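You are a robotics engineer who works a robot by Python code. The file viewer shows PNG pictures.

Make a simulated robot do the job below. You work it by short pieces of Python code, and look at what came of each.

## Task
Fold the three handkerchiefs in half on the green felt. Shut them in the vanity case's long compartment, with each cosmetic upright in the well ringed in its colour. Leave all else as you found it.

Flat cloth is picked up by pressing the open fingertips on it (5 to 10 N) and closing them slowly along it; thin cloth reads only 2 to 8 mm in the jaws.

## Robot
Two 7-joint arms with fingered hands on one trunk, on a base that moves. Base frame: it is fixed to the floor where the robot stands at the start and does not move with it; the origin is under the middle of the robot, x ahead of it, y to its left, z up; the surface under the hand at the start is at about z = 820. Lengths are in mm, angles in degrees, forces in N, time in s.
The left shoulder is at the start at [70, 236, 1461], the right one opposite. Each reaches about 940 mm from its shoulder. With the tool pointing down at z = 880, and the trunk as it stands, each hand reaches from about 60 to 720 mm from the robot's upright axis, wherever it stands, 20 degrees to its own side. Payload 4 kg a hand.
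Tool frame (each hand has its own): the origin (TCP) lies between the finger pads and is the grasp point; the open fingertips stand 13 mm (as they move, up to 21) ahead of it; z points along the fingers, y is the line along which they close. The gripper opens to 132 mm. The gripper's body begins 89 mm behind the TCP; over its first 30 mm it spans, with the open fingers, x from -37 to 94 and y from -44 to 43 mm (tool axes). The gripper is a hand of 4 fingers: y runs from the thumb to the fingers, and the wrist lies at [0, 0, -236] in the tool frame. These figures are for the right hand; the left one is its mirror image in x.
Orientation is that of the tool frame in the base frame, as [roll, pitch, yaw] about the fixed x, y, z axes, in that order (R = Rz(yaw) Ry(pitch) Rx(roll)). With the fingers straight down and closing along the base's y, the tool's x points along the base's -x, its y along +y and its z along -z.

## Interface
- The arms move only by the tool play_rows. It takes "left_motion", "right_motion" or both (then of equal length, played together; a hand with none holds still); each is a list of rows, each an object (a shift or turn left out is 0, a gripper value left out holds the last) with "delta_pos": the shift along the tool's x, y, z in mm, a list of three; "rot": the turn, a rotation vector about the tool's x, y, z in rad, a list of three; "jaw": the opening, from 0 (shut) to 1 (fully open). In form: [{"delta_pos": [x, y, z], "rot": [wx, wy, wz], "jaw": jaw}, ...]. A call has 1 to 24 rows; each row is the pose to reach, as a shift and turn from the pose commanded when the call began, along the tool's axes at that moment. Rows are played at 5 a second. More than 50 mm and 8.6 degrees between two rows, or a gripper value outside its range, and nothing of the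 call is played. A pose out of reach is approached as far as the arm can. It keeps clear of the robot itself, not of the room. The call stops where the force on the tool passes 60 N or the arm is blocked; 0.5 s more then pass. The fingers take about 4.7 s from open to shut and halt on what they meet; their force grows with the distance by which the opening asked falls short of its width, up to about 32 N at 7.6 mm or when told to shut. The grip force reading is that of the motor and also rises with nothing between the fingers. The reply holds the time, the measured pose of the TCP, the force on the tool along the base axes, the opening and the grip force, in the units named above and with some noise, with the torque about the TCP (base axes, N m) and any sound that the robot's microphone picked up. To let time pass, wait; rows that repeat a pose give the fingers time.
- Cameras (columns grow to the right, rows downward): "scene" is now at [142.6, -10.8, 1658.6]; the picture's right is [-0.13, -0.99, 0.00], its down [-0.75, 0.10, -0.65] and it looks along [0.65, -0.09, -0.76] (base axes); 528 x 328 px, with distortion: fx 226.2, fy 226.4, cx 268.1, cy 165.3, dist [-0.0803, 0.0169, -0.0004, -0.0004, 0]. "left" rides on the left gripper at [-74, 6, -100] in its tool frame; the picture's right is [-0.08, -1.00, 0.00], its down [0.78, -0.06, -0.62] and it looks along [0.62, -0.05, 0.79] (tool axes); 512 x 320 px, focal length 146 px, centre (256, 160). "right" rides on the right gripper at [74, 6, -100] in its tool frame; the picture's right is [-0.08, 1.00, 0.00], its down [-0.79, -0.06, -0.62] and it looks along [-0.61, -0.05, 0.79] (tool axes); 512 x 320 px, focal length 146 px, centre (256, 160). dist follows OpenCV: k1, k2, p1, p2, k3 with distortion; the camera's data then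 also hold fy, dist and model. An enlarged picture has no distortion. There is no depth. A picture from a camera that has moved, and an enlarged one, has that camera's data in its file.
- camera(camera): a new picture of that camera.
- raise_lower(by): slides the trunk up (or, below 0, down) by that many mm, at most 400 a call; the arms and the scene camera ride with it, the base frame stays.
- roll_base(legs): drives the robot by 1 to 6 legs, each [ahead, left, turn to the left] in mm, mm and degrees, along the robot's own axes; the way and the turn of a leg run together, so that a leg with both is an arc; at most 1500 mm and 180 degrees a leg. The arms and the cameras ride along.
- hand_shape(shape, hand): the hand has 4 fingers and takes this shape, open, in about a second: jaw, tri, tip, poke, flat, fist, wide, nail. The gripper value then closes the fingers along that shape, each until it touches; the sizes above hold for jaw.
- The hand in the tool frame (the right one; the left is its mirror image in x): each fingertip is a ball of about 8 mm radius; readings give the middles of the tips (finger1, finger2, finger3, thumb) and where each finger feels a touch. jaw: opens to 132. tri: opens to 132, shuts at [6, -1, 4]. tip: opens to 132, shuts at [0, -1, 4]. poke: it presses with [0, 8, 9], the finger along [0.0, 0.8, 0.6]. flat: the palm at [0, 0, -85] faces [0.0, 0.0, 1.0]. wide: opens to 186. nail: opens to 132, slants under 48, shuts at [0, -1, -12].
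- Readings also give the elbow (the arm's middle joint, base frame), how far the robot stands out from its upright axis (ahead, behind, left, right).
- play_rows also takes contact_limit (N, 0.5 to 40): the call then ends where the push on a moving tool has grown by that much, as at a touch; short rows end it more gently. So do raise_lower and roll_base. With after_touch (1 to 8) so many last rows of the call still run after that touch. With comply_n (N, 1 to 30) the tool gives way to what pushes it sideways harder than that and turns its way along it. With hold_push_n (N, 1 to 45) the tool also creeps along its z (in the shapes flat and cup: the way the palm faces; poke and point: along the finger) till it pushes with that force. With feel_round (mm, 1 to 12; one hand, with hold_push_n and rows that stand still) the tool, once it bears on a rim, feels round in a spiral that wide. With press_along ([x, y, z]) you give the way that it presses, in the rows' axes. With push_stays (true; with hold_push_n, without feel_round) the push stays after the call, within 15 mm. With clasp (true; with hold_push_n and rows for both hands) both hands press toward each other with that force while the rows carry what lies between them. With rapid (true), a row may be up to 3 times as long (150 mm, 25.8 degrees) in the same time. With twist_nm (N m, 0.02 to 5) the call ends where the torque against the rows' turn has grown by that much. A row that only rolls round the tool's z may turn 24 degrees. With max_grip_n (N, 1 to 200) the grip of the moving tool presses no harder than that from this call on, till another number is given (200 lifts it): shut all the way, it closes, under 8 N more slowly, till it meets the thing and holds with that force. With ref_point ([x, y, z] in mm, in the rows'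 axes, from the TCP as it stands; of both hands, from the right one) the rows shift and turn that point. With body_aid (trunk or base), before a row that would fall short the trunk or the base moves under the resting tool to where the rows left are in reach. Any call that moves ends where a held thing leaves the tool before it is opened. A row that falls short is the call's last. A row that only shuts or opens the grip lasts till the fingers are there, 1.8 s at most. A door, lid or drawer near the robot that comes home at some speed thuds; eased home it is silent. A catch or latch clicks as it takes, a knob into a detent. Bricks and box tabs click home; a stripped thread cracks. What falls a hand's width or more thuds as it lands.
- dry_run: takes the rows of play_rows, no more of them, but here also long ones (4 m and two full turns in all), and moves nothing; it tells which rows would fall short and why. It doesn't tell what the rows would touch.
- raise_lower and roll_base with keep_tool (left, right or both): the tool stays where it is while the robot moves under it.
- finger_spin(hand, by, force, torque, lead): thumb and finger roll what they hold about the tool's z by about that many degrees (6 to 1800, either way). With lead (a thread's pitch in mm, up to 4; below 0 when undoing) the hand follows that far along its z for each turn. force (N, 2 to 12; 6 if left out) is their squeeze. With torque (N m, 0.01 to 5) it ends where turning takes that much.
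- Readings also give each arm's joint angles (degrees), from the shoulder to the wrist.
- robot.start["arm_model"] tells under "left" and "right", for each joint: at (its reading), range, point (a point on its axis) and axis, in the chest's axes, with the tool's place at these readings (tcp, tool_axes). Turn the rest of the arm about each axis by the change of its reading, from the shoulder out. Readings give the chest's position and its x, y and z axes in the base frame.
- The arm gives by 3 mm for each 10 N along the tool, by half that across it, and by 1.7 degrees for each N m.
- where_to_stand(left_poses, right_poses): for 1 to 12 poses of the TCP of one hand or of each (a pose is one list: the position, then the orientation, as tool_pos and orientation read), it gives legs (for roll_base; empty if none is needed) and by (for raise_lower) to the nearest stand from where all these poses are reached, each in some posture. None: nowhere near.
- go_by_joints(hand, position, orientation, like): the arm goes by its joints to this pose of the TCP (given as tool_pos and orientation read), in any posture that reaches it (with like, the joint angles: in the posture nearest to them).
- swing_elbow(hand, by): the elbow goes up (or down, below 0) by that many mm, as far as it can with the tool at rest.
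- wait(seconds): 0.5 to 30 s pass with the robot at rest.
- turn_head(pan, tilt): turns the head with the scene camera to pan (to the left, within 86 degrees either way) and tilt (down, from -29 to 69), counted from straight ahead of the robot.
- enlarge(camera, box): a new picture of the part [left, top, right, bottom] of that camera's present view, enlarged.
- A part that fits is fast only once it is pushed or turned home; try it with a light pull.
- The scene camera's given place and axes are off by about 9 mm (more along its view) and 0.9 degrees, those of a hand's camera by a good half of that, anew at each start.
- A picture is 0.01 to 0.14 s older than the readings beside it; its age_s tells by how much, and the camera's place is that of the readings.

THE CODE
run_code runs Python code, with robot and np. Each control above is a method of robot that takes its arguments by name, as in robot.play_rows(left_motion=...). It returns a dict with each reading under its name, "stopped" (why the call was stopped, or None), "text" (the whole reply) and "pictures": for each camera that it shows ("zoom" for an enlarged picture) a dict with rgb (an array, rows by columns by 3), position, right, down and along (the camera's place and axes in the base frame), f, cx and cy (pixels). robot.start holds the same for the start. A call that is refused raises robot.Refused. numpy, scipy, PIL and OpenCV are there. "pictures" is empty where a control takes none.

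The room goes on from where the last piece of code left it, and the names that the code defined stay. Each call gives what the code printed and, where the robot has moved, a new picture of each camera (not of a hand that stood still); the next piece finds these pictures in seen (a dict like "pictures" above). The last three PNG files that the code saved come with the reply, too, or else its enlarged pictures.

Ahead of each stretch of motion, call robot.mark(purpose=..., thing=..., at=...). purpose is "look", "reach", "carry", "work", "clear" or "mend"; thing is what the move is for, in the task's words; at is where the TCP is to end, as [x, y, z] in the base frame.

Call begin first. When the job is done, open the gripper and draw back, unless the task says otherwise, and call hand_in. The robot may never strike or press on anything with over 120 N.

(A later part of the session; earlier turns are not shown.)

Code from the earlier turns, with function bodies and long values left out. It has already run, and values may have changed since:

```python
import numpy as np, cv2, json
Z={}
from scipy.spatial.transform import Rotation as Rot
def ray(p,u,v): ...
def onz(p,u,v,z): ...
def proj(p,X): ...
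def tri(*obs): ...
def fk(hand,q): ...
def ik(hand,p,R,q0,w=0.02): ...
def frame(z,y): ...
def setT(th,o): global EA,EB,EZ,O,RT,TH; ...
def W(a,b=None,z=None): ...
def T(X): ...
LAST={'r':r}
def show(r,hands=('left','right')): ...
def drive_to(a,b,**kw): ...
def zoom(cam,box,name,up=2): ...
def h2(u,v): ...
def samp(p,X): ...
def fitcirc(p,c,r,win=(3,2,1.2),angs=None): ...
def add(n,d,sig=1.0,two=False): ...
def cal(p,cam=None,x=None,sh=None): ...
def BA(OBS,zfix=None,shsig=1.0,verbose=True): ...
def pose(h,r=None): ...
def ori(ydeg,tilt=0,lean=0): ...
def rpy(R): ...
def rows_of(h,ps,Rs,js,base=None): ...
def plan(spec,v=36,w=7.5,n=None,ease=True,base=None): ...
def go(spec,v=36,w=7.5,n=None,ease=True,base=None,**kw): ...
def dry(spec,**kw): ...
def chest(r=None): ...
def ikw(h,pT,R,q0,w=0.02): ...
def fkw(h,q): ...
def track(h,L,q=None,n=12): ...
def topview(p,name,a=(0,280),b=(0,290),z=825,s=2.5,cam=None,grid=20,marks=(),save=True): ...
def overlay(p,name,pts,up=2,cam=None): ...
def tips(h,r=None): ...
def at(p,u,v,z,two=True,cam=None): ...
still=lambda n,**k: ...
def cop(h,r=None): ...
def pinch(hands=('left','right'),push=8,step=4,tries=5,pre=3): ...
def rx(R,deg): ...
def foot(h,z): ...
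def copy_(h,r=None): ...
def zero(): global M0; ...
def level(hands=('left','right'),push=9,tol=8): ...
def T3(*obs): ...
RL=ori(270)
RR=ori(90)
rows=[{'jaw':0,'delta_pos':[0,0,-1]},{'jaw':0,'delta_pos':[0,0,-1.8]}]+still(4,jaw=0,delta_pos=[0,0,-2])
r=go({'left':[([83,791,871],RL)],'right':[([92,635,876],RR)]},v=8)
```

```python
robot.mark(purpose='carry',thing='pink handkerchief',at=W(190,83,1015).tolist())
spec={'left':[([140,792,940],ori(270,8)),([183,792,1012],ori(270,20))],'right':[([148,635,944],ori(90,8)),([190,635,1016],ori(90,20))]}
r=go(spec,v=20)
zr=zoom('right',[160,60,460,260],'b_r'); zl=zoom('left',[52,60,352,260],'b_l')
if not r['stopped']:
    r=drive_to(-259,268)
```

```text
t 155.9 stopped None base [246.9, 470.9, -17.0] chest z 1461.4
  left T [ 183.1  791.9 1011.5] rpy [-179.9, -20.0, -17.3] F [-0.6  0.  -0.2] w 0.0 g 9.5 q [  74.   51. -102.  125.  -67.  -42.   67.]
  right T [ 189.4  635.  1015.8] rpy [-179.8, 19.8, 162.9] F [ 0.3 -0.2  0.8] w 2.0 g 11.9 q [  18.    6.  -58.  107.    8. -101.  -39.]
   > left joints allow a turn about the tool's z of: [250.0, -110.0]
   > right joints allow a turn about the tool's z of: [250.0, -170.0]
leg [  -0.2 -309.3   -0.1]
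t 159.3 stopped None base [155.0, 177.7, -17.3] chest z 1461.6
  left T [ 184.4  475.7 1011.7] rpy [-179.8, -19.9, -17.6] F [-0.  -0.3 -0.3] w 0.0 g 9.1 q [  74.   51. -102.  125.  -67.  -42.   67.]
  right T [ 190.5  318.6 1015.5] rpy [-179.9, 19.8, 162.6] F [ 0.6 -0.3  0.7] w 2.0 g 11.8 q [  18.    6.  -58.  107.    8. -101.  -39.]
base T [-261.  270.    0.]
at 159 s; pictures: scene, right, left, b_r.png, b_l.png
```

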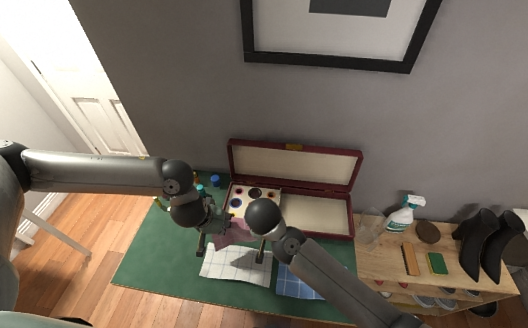

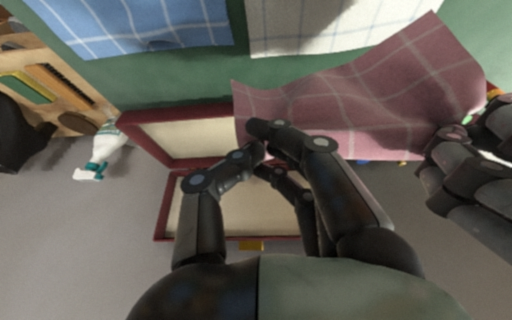

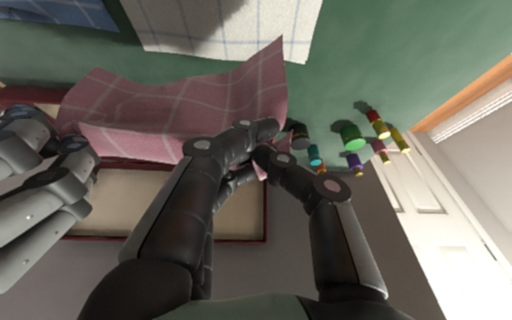

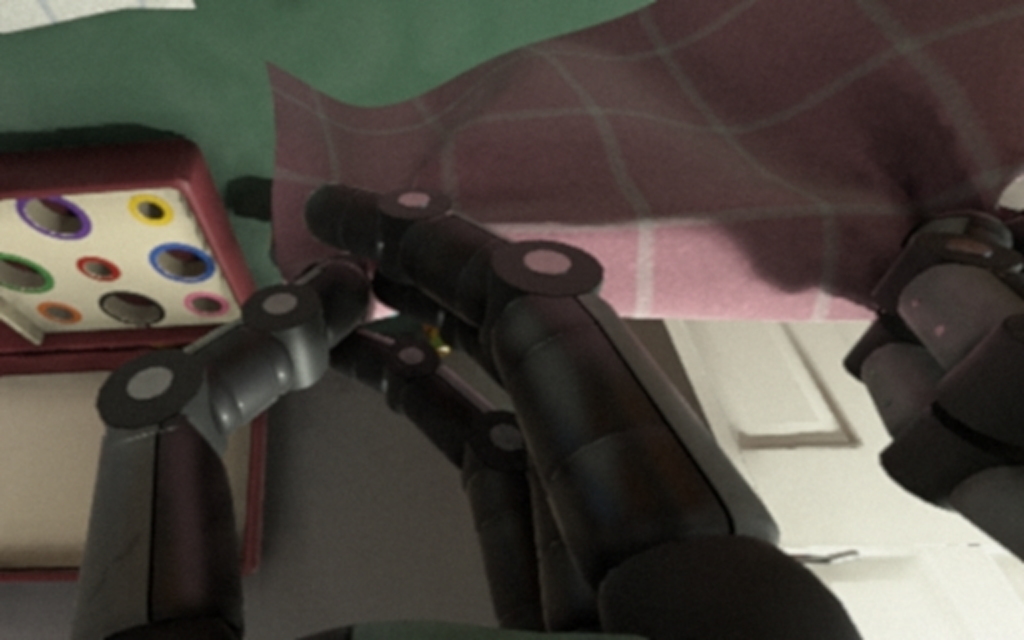

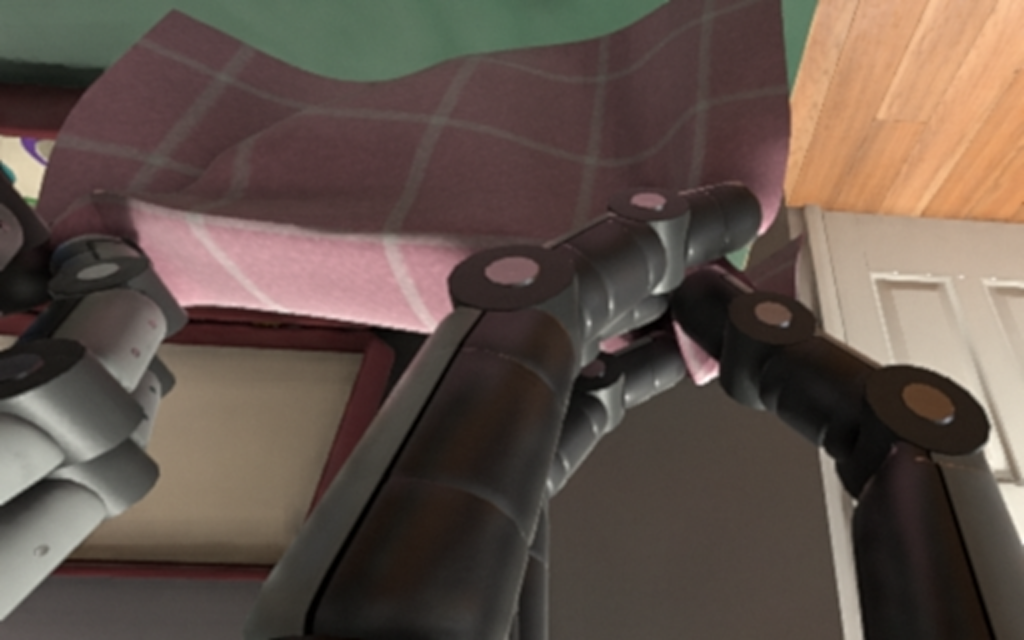

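```python
robot.mark(purpose='carry',thing='pink handkerchief',at=W(445,84,978).tolist())
def two(L,dl=(-4,157,-4)):
    return {'left':[([a+dl[0],b+dl[1],z+dl[2]],ori(270,t)) for a,b,z,t in L],'right':[([a,b,z],ori(90,t)) for a,b,z,t in L]}
spec=two([(260,130,1020,24),(385,84,1015,28),(445,84,978,28)])
m=plan(spec,v=26); t=robot.dry_run(**m)['text']; print(t.split('\n')[0])
if t.startswith('every row'):
    r=go(spec,v=26)
    zs=zoom('scene',[255,150,375,250],'c_s')
```

```text
every row is in reach
t 164.2 stopped None base [155.0, 177.7, -17.3] chest z 1461.6
  left T [441.  241.2 974.6] rpy [179.8, -27.9, -17.1] F [-0.3  0.   0. ] w 0.0 g 9.1 q [  77.   -2. -110.   52.  -50.  -22.   54.]
  right T [446.   84.9 979.4] rpy [-179.9, 28.1, 163.1] F [ 0.4 -0.6  0.9] w 1.8 g 11.7 q [ 23.   0.  -9.  78.   2. -73. -83.]
   > left joints allow a turn about the tool's z of: [250.0, -250.0]
   > right joints allow a turn about the tool's z of: [70.0, -240.0]
at 164 s; pictures: scene, right, left, c_s.png
```

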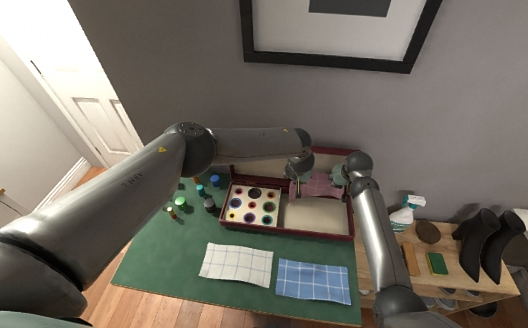

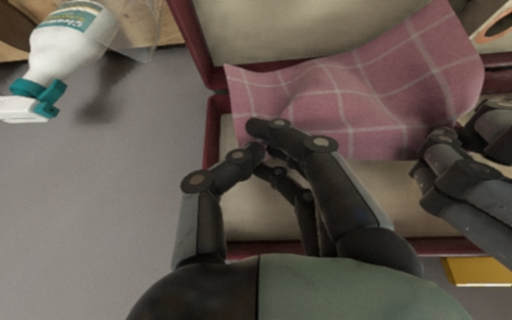

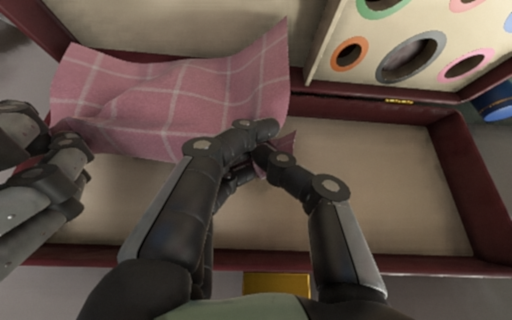

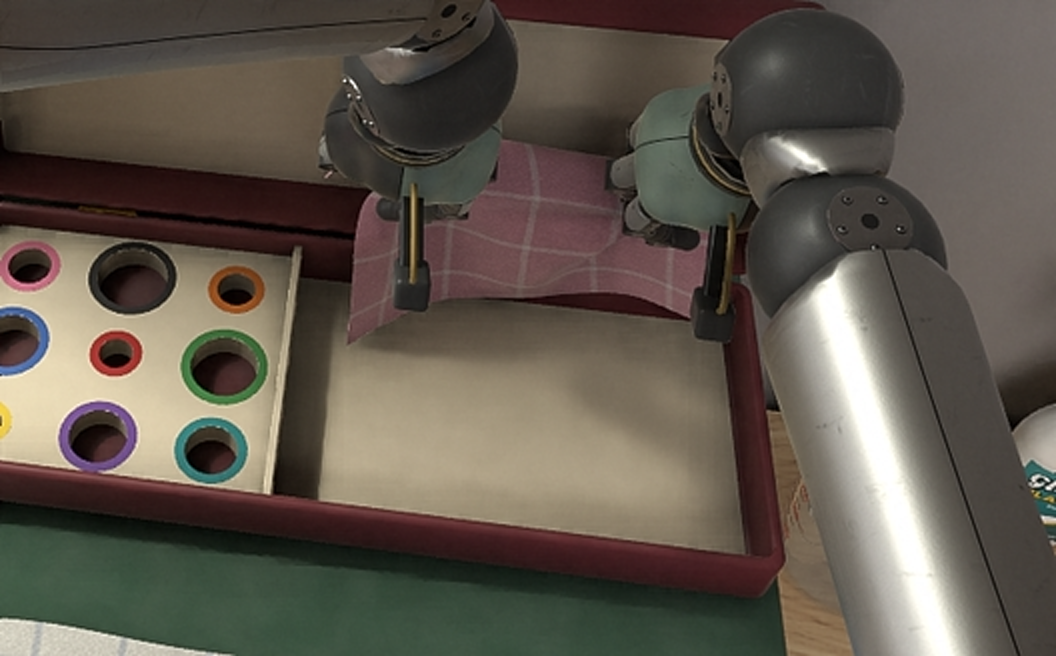

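```python
robot.mark(purpose='carry',thing='pink handkerchief',at=W(328,87,849).tolist())
spec=two([(430,87,958,26),(380,87,905,14),(335,87,862,2),(328,87,849,0)])
r=go(spec,v=14)
zs=zoom('scene',[255,165,375,255],'c_s')
```

```text
t 168.1 stopped None base [155.0, 177.7, -17.3] chest z 1461.1
  left T [323.6 243.7 845.5] rpy [-179.7, -0.3, -16.6] F [ 0.3 -0.5  0.8] w 0.0 g 8.3 q [  65.  -21. -145.   19.  -47.   28.   65.]
  right T [327.1  87.2 848.6] rpy [179.8, -0.1, 162.8] F [0.3 0.4 1.4] w 1.8 g 11.8 q [ 23.  -2.  -6.  62.  -2. -84. -82.]
   > left joints allow a turn about the tool's z of: [0.0, 0.0]
   > right joints allow a turn about the tool's z of: [120.0, -230.0]
at 168 s; pictures: scene, right, left, c_s.png
```

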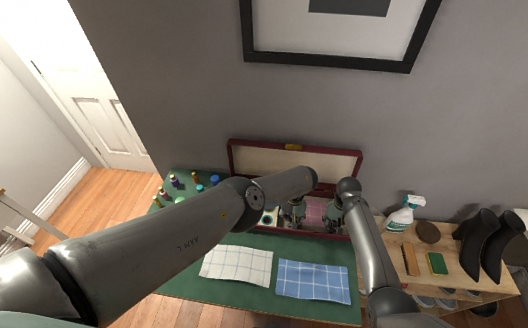

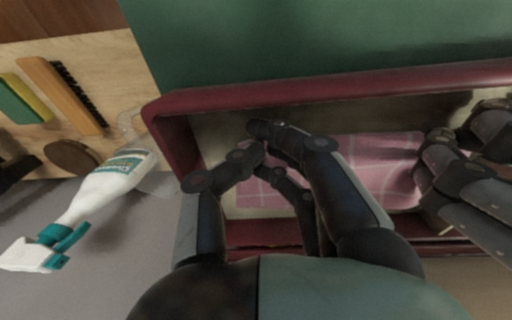

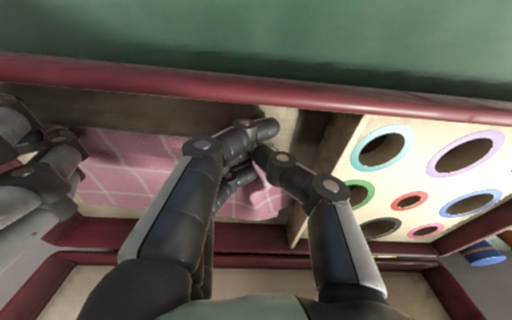

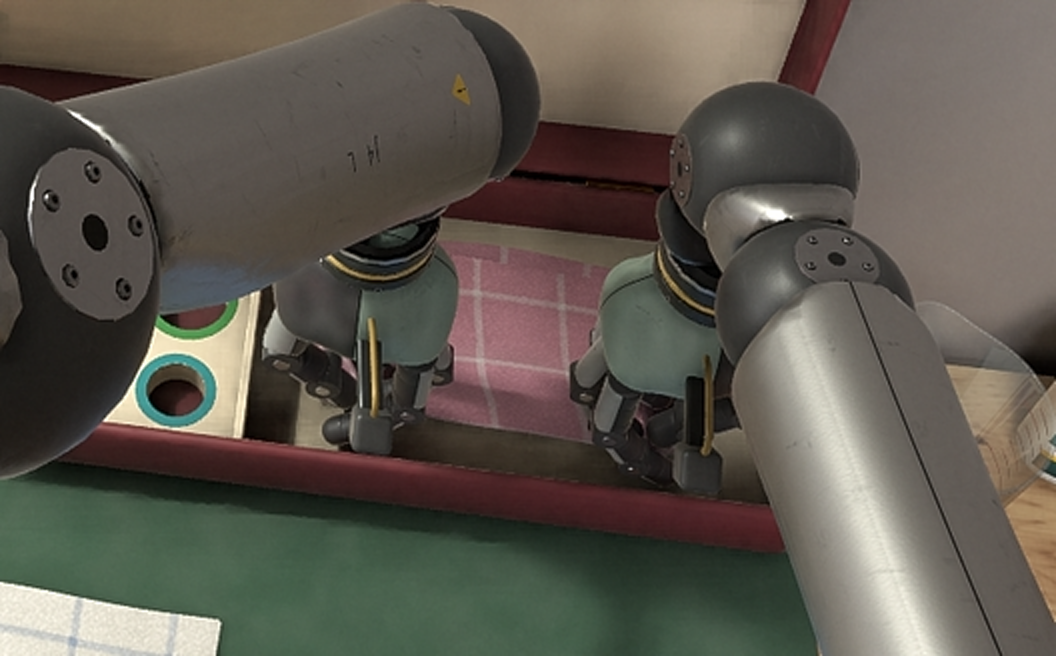

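```python
robot.mark(purpose='clear',thing='pink handkerchief',at=W(300,87,925).tolist())
rows=[{'delta_pos':[0,0,2],'jaw':w/132} for w in (12,20,29)]
r=robot.play_rows(left_motion=rows,right_motion=rows); show(r)
spec={'left':[([322,244,885],ori(270,3),30),([285,250,925],ori(270,8),30)],'right':[([326,87,889],ori(90,3),30),([290,93,929],ori(90,8),30)]}
r=go(spec,v=20)
zs=zoom('scene',[255,165,375,255],'c_s'); zr=zoom('right',[170,80,470,260],'b_r'); zl=zoom('left',[42,80,342,260],'b_l')
```

```text
t 169.3 stopped None base [155.0, 177.7, -17.3] chest z 1461.0
  left T [323.5 244.6 845.1] rpy [-179.7, -0.3, -16.5] F [0.  0.2 0. ] w 11.2 g 0.0 q [  65.  -21. -145.   19.  -47.   28.   65.]
  right T [327.3  87.6 846.9] rpy [179.9, -0.1, 162.8] F [-0.   0.1  2.4] w 12.3 g 0.0 q [ 23.  -2.  -6.  61.  -2. -84. -82.]
   > left hand out of reach, approached as far as the arm can: row 1 (row 1: joint 3 at its end (1 is at the shoulder); short by 4.0 mm and 0.0 degrees)
   > left joints allow a turn about the tool's z of: [240.0, 0.0]
   > right joints allow a turn about the tool's z of: [120.0, -230.0]
t 171.3 stopped None base [155.0, 177.7, -17.3] chest z 1461.0
  left T [283.5 251.3 926.4] rpy [179.6, -7.9, -17.3] F [-0.   0.4 -0.1] w 28.6 g 0.1 q [  80.    1. -119.   72.  -56.   -8.   73.]
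  right T [289.1  93.8 928.5] rpy [179.8, 7.9, 162.7] F [ 0.1 -0.4  0.5] w 29.3 g 0.1 q [ 10.  -0.  -8.  92.  -2. -93. -80.]
   > left joints allow a turn about the tool's z of: [260.0, -240.0]
   > right joints allow a turn about the tool's z of: [320.0, -160.0]
at 171 s; pictures: scene, right, left, c_s.png, b_r.png, b_l.png
```

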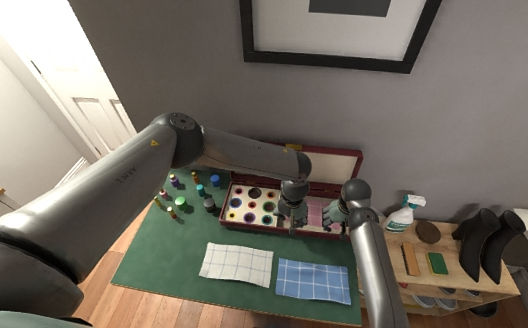

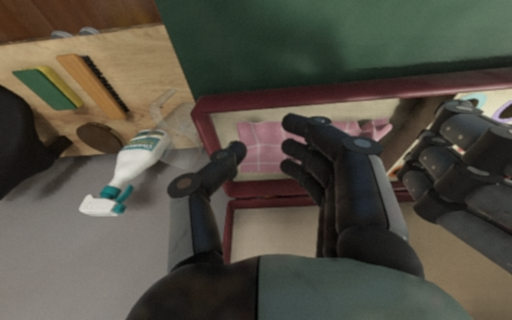

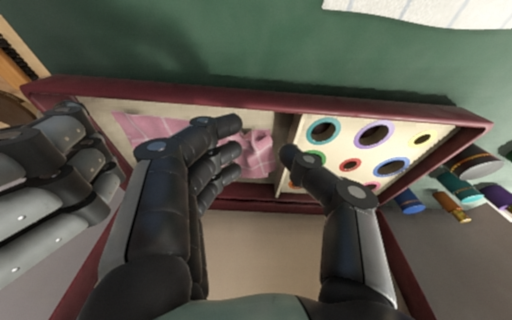

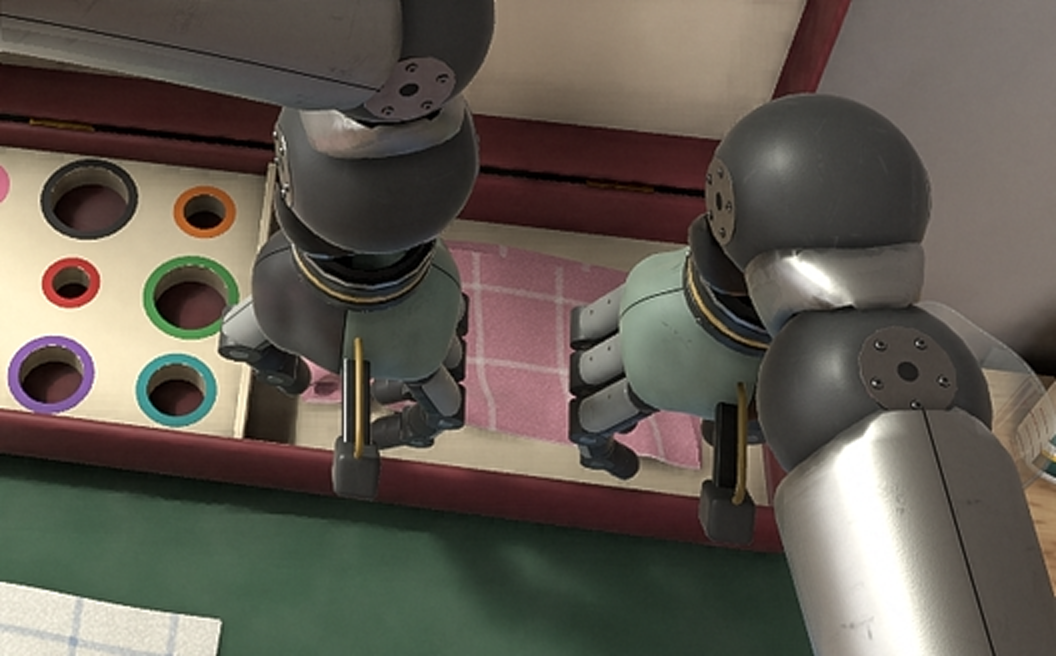

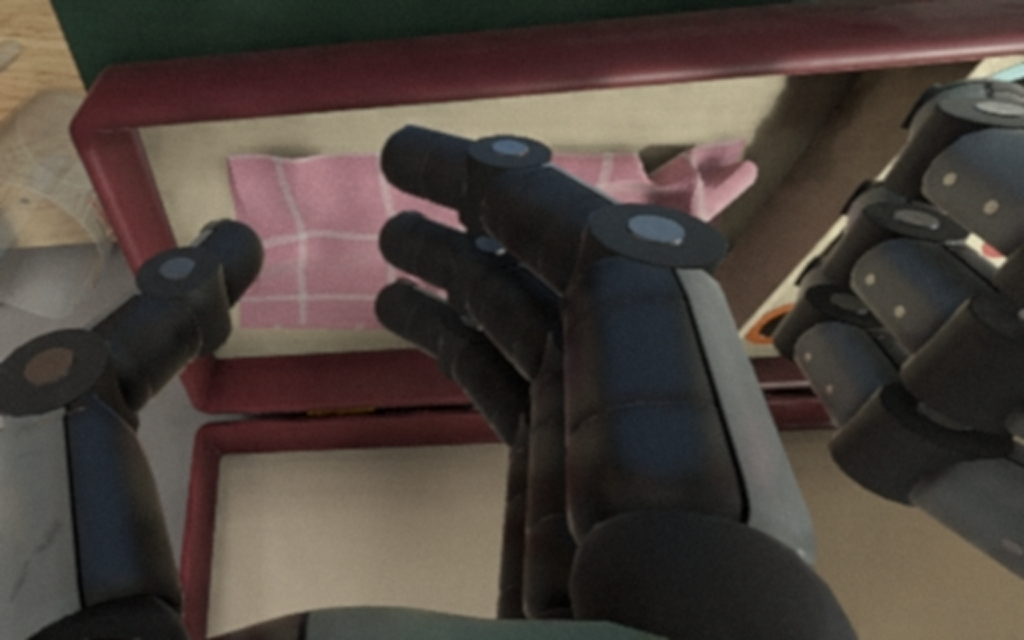

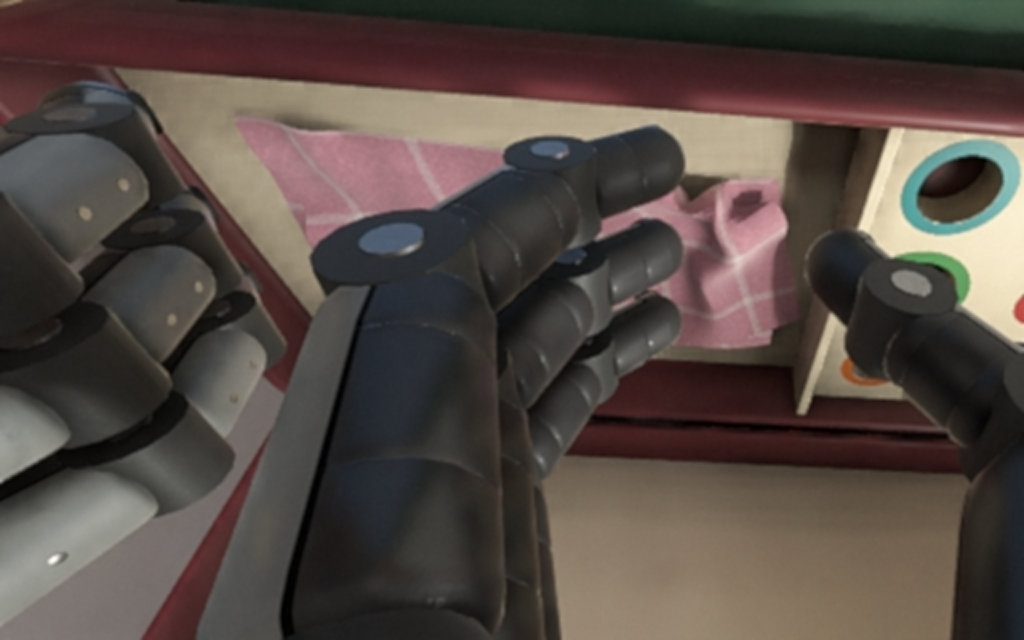

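```python
zl=zoom('left',[215,110,295,190],'c_l'); zr=zoom('right',[335,105,405,155],'c_r')
pl=dict(seen['left'],cam='left')
topview(Z['b_l'],'tl',a=(280,470),b=(150,320),s=4,z=828)
```

```text
at 171 s; pictures: c_l.png, c_r.png, tl.png
```

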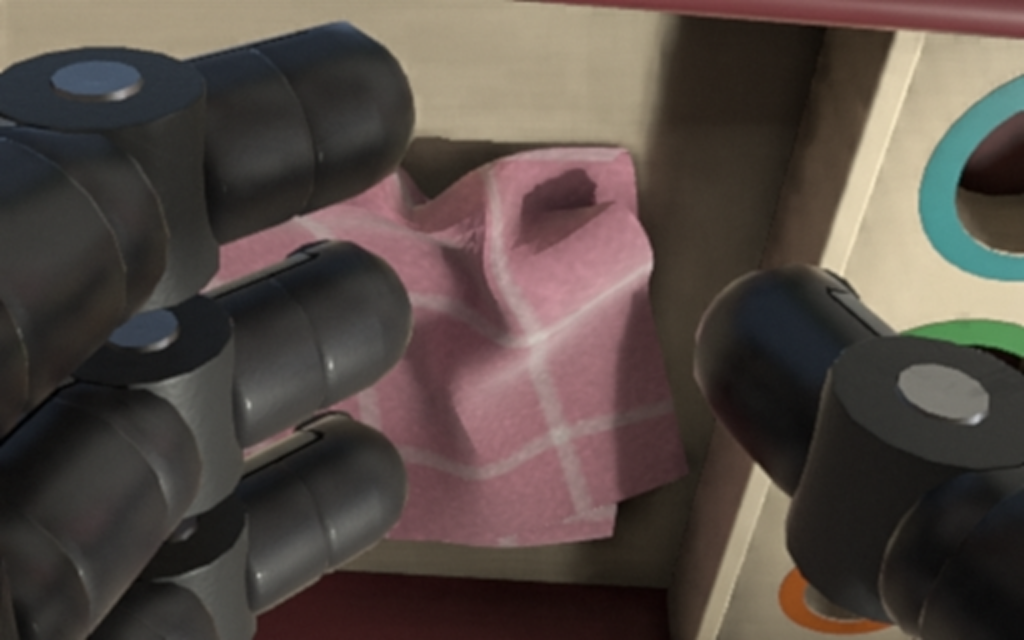

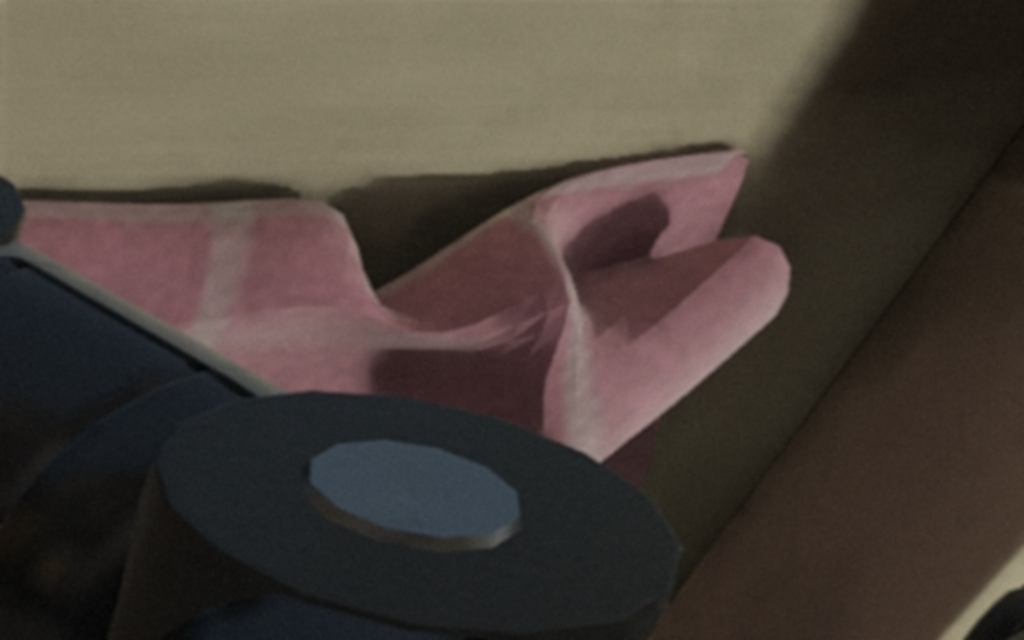

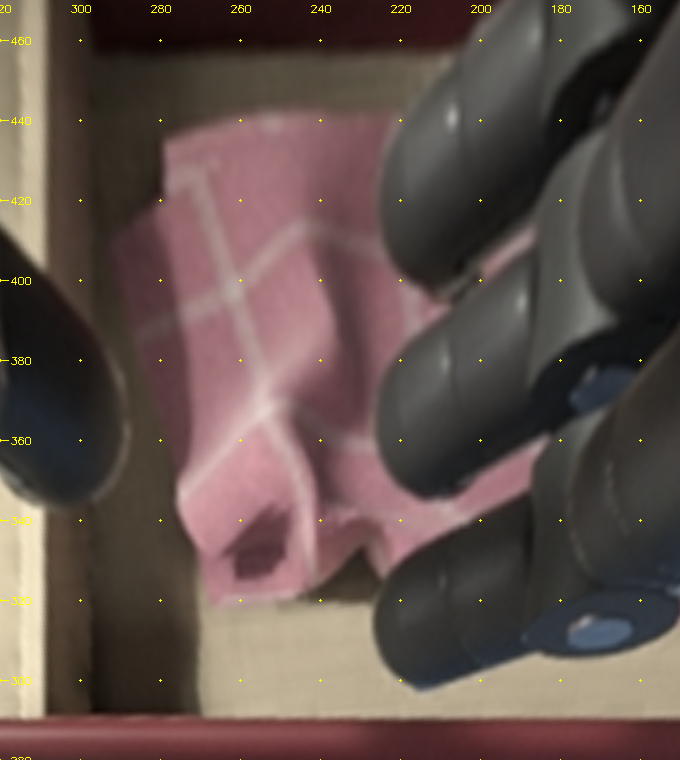

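```python
robot.mark(purpose='mend',thing='pink handkerchief',at=W(326,247,842).tolist())
r=robot.raise_lower(by=-60,keep_tool='both'); show(r)
RS=ori(270,0,-3)
r=go({'left':[([322,231,890],RS),([326,229,846],RS)]},v=22)
r=robot.play_rows(left_motion=still(5),hold_push_n=4); show(r,['left'])
m=plan({'left':[(T(pose('left')[0])+[0,18,0],None)]},n=5)
r=robot.play_rows(**m,hold_push_n=4); show(r,['left'])
zl=zoom('left',[200,100,340,230],'c_l')
```

```text
t 172.8 stopped None base [155.0, 177.7, -17.3] chest z 1402.0
  left T [283.8 252.  926. ] rpy [179.7, -7.8, -17.3] F [-0.   0.4 -0.1] w 28.6 g 0.0 q [  86.    3. -116.   79.  -61.   -7.   77.]
  right T [289.   93.8 928.3] rpy [179.8, 8.0, 162.8] F [ 0.1 -0.2  0.5] w 29.3 g 0.1 q [  12.   -0.   -9.   99.    2. -102.  -82.]
t 174.6 stopped None base [155.0, 177.7, -17.3] chest z 1402.1
  left T [326.4 227.8 845.5] rpy [177.1, 0.0, -17.1] F [-0.4  0.3  1.8] w 28.8 g 0.0 q [  74.  -12. -122.   38.  -57.   13.   58.]
   > left joints allow a turn about the tool's z of: [250.0, -210.0]
t 176.1 stopped None base [155.0, 177.7, -17.3] chest z 1402.2
  left T [326.3 227.3 844.1] rpy [177.2, 0.0, -17.2] F [-0.1 -0.2  3.2] w 29.9 g 0.0 q [  74.  -12. -123.   37.  -57.   13.   58.]
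   > left joints allow a turn about the tool's z of: [250.0, -210.0]
t 177.6 stopped None base [155.0, 177.7, -17.3] chest z 1402.2
  left T [326.2 244.4 844.2] rpy [177.2, -0.1, -17.2] F [ 0.2 -1.6  4.3] w 27.7 g 0.0 q [  75.   -8. -121.   42.  -56.   11.   58.]
   > left joints allow a turn about the tool's z of: [250.0, -220.0]
at 178 s; pictures: scene, left, c_l.png
```

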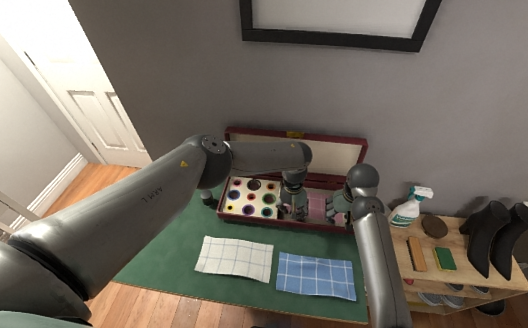

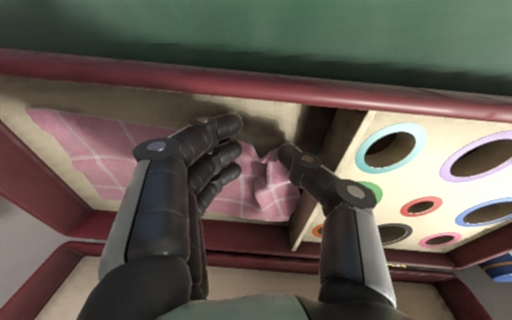

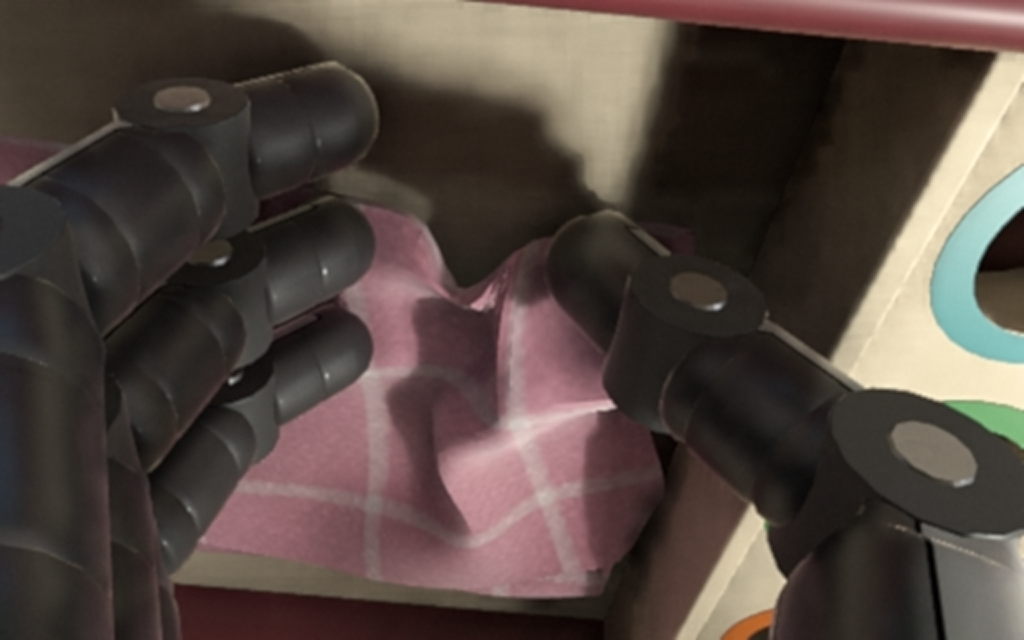

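```python
robot.mark(purpose='mend',thing='pink handkerchief',at=W(331,86,846).tolist())
r=go({'right':[([326,102,890],ori(90)),([331,104,850],ori(90))]},v=22)
r=robot.play_rows(right_motion=still(5),hold_push_n=3.5); show(r)
m=plan({'right':[(T(pose('right')[0])+[0,-19,0],None)]},n=5)
r=robot.play_rows(**m,hold_push_n=3.5); show(r)
zl=zoom('left',[200,100,340,230],'c_l'); zr=zoom('right',[170,100,470,260],'b_r')
```

```text
t 180.0 stopped None base [155.0, 177.7, -17.3] chest z 1402.2
  right T [332.2 103.9 851.2] rpy [-179.9, 0.1, 163.2] F [-0.3  0.   0.3] w 29.3 g 0.0 q [ 23.  -3.  -8.  71.   0. -94. -82.]
   > right joints allow a turn about the tool's z of: [150.0, -190.0]
t 181.2 stopped None base [155.0, 177.7, -17.3] chest z 1402.3
  left T [326.  245.  844.5] rpy [177.2, -0.1, -17.2] F [-0.8 -1.2  5.1] w 27.9 g 0.1 q [  75.   -8. -121.   42.  -56.   11.   58.]
  right T [332.  103.8 847.2] rpy [-179.9, 0.2, 163.2] F [-0.1  0.2  3.9] w 29.5 g 0.1 q [ 23.  -3.  -8.  71.   0. -93. -82.]
   > right joints allow a turn about the tool's z of: [160.0, -240.0]
t 182.7 stopped None base [155.0, 177.7, -17.3] chest z 1402.2
  left T [325.7 244.8 843.7] rpy [177.2, -0.1, -17.2] F [-0.5 -1.6  3.9] w 30.4 g 0.0 q [  75.   -8. -121.   42.  -56.   11.   58.]
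  right T [332.6  85.9 847.3] rpy [-180.0, 0.3, 163.3] F [0.2 2.1 2.7] w 30.8 g 0.0 q [ 22.  -2.  -6.  71.  -1. -93. -84.]
   > right joints allow a turn about the tool's z of: [190.0, -190.0]
at 183 s; pictures: scene, right, c_l.png, b_r.png
```

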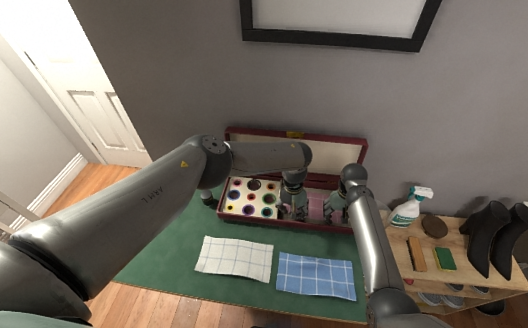

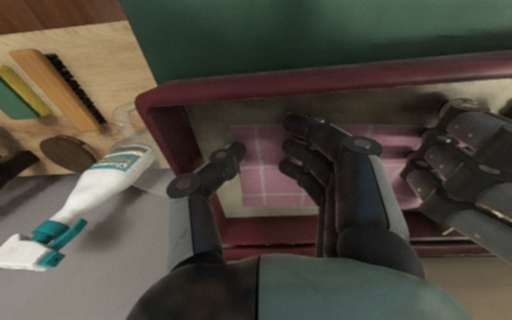

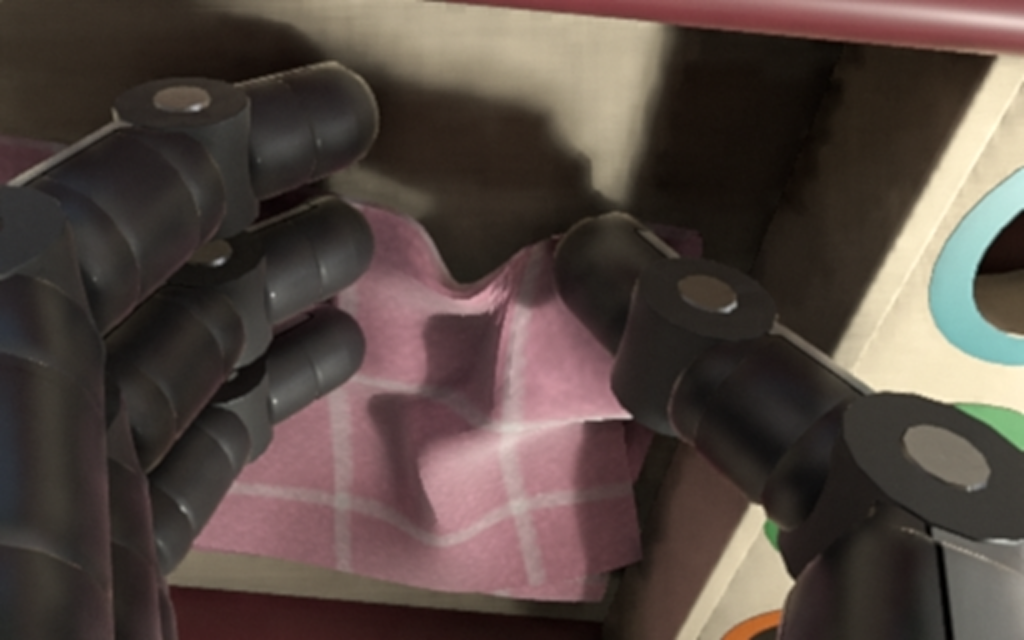

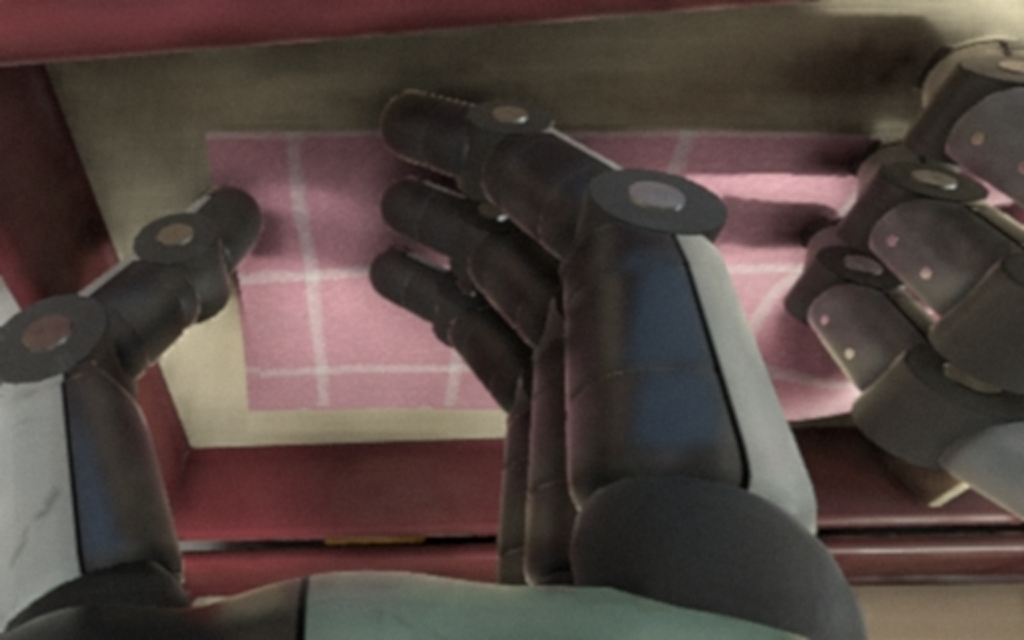

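```python
r=LAST['r']; R=pose('left')[1]
print(R.T@np.array(r['left_wrist_force']),R.T@np.array(r['left_moment'])*1000,T(tips('left')).round(1),T(tips('right')).round(1))
zl=zoom('left',[235,135,295,185],'c_l')
pl=robot.camera(camera='left')['pictures']['left']; topview(pl,'tl',a=(280,470),b=(120,320),s=4,z=830,cam='left');
```

```text
[-0.534  1.822 -3.817] [56.6   12.875 20.753] [[302.4 221.9 839.5]
 [326.3 221.6 838.6]
 [348.1 220.7 838.9]
 [326.3 269.9 839.1]] [[309.7 109.1 841.8]
 [332.6 108.4 842. ]
 [355.1 111.4 843.1]
 [332.8  61.1 842.7]]
at 183 s; pictures: c_l.png, tl.png
```

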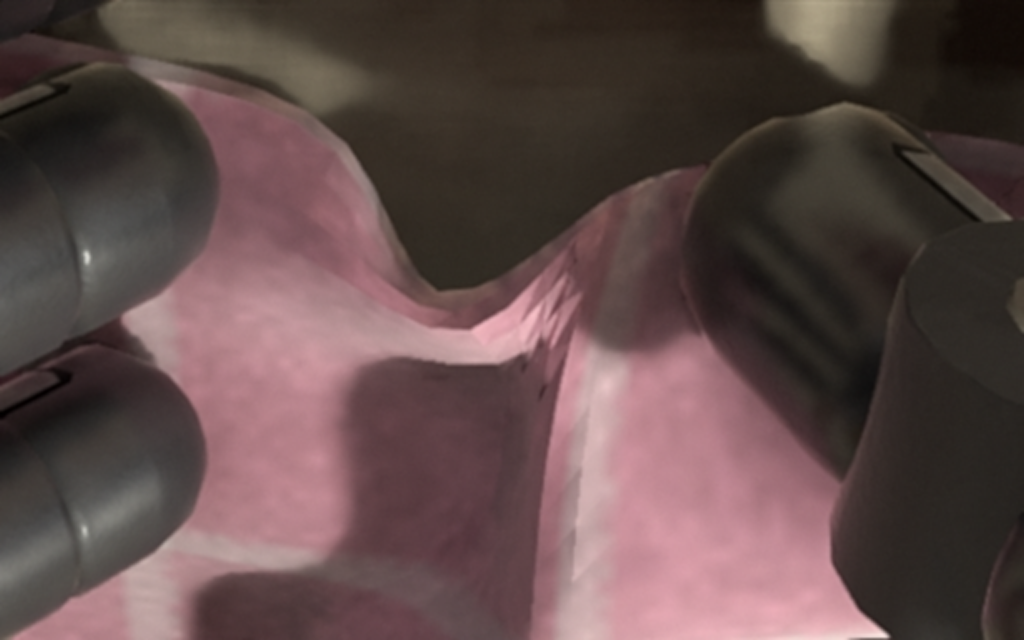

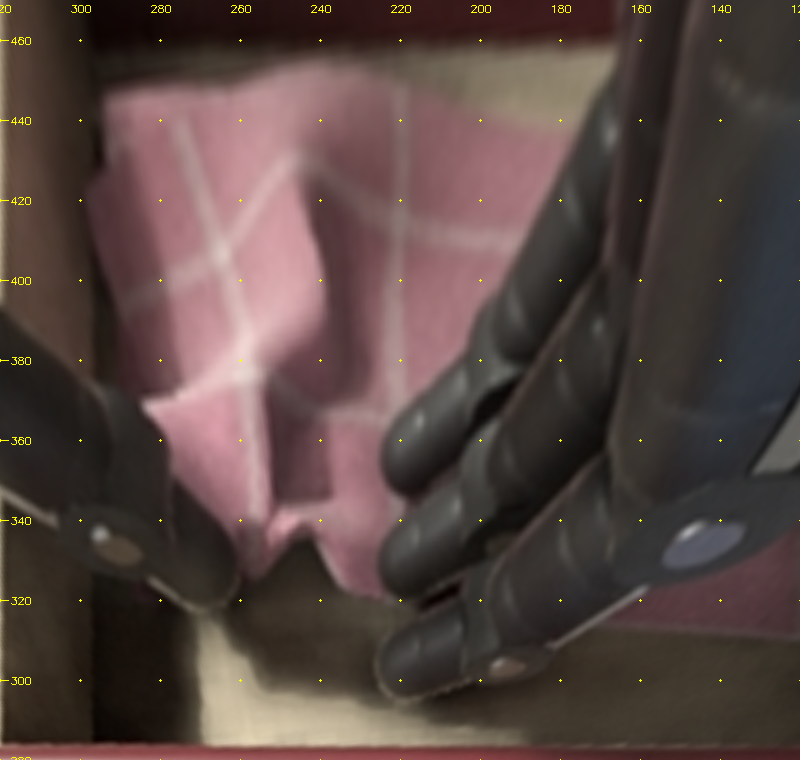

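```python
robot.mark(purpose='mend',thing='pink handkerchief',at=W(332,78,847).tolist())
pL,RLc=pose('left'); th=tips('left')[3]; dR=RT@Rot.from_euler('x',-5,degrees=True).as_matrix()@RT.T
pN=th+dR@(pL-th); pR=T(pose('right')[0])
m=plan({'left':[(T(pN),dR@RLc),(T(pN),dR@RLc)],'right':[(pR+[0,-1,0],None),(pR+[0,-9,0],None)]},n=7)
r=robot.play_rows(**m,hold_push_n=5); show(r)
zl=zoom('left',[200,100,340,230],'c_l')
```

```text
t 185.0 stopped None base [155.0, 177.7, -17.3] chest z 1402.2
  left T [325.8 247.  846.3] rpy [172.1, -0.1, -16.9] F [-0.3  0.7  6.5] w 29.7 g 0.1 q [  75.   -2. -118.   49.  -53.   10.   58.]
  right T [332.7  76.6 847.6] rpy [179.9, 0.4, 163.3] F [-0.4  2.1  5.6] w 30.4 g 0.0 q [ 22.  -2.  -4.  72.  -1. -93. -84.]
   > left joints allow a turn about the tool's z of: [250.0, -210.0]
   > right joints allow a turn about the tool's z of: [200.0, -190.0]
at 185 s; pictures: scene, right, left, c_l.png
```

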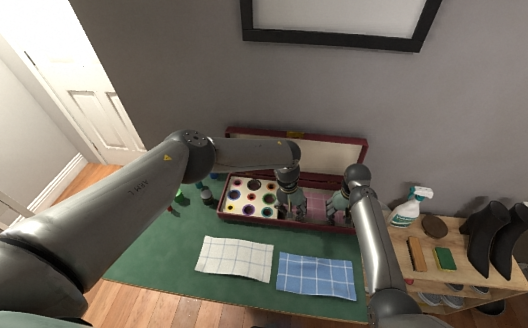

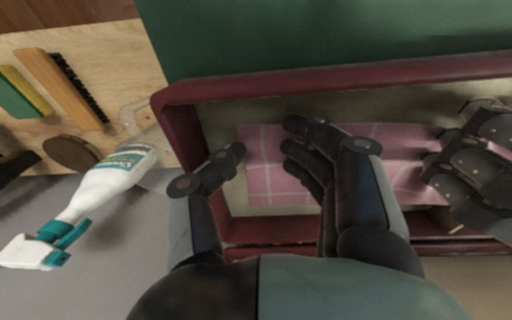

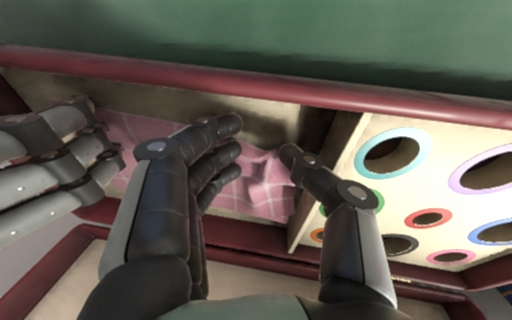

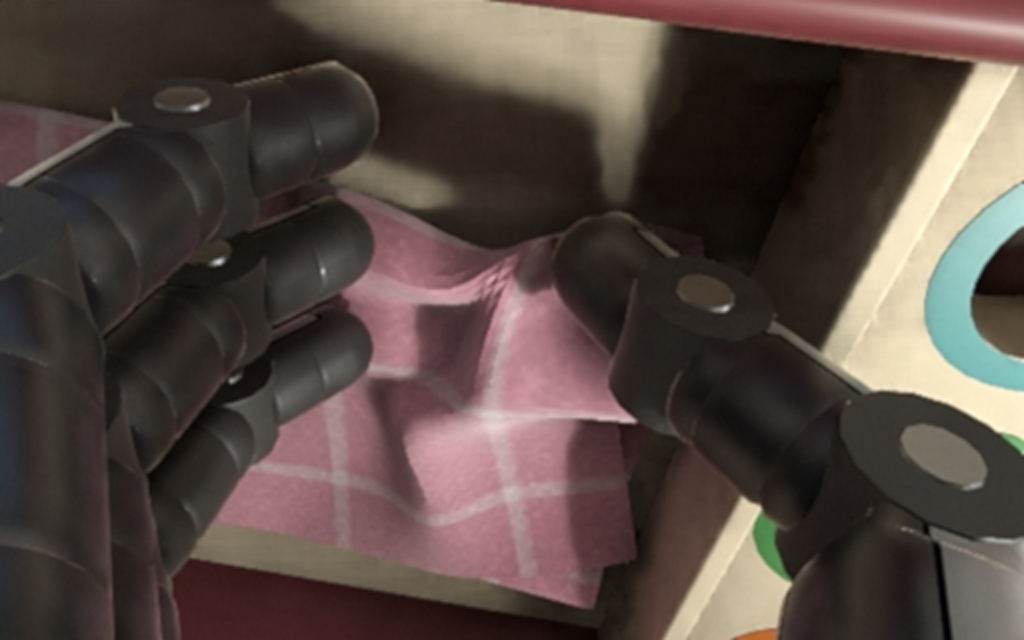

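```python
robot.mark(purpose='reach',thing='white handkerchief',at=W(85,349.5,870).tolist())
RL=ori(270); RR=ori(90)
spec={'left':[([322,243,900],RL,30),([200,380,915],RL,30),([78,505.5,866],RL,30)],'right':[([328,84,903],RR,30),([207,222,918],RR,30),([85,349.5,870],RR,30)]}
m=plan(spec,v=32); t=robot.dry_run(**m)['text']; print(t.split('\n')[0])
if t.startswith('every row'):
    r=go(spec,v=32)
    zr=zoom('right',[130,60,400,230],'b_r'); zl=zoom('left',[112,60,382,230],'b_l')
    overlay(zr,'b_r',foot('right',827)); overlay(zl,'b_l',foot('left',823))
    zs=zoom('scene',[265,185,375,250],'c_s')
```

```text
every row is in reach
t 189.4 stopped None base [155.0, 177.7, -17.3] chest z 1400.6
  left T [ 78.7 506.1 864.3] rpy [179.7, 0.3, -17.2] F [0.  0.2 0. ] w 29.3 g 0.0 q [  78.   49. -123.  119.  -55.  -26.   64.]
  right T [ 85.1 349.8 867.3] rpy [-179.7, -0.3, 162.7] F [-0.3 -0.1  0.5] w 30.4 g 0.1 q [   4.   -4.  -51.   97.    4. -103.  -43.]
   > left joints allow a turn about the tool's z of: [240.0, -110.0]
   > right joints allow a turn about the tool's z of: [260.0, -70.0]
at 189 s; pictures: scene, right, left, b_r.png, b_l.png, c_s.png
```

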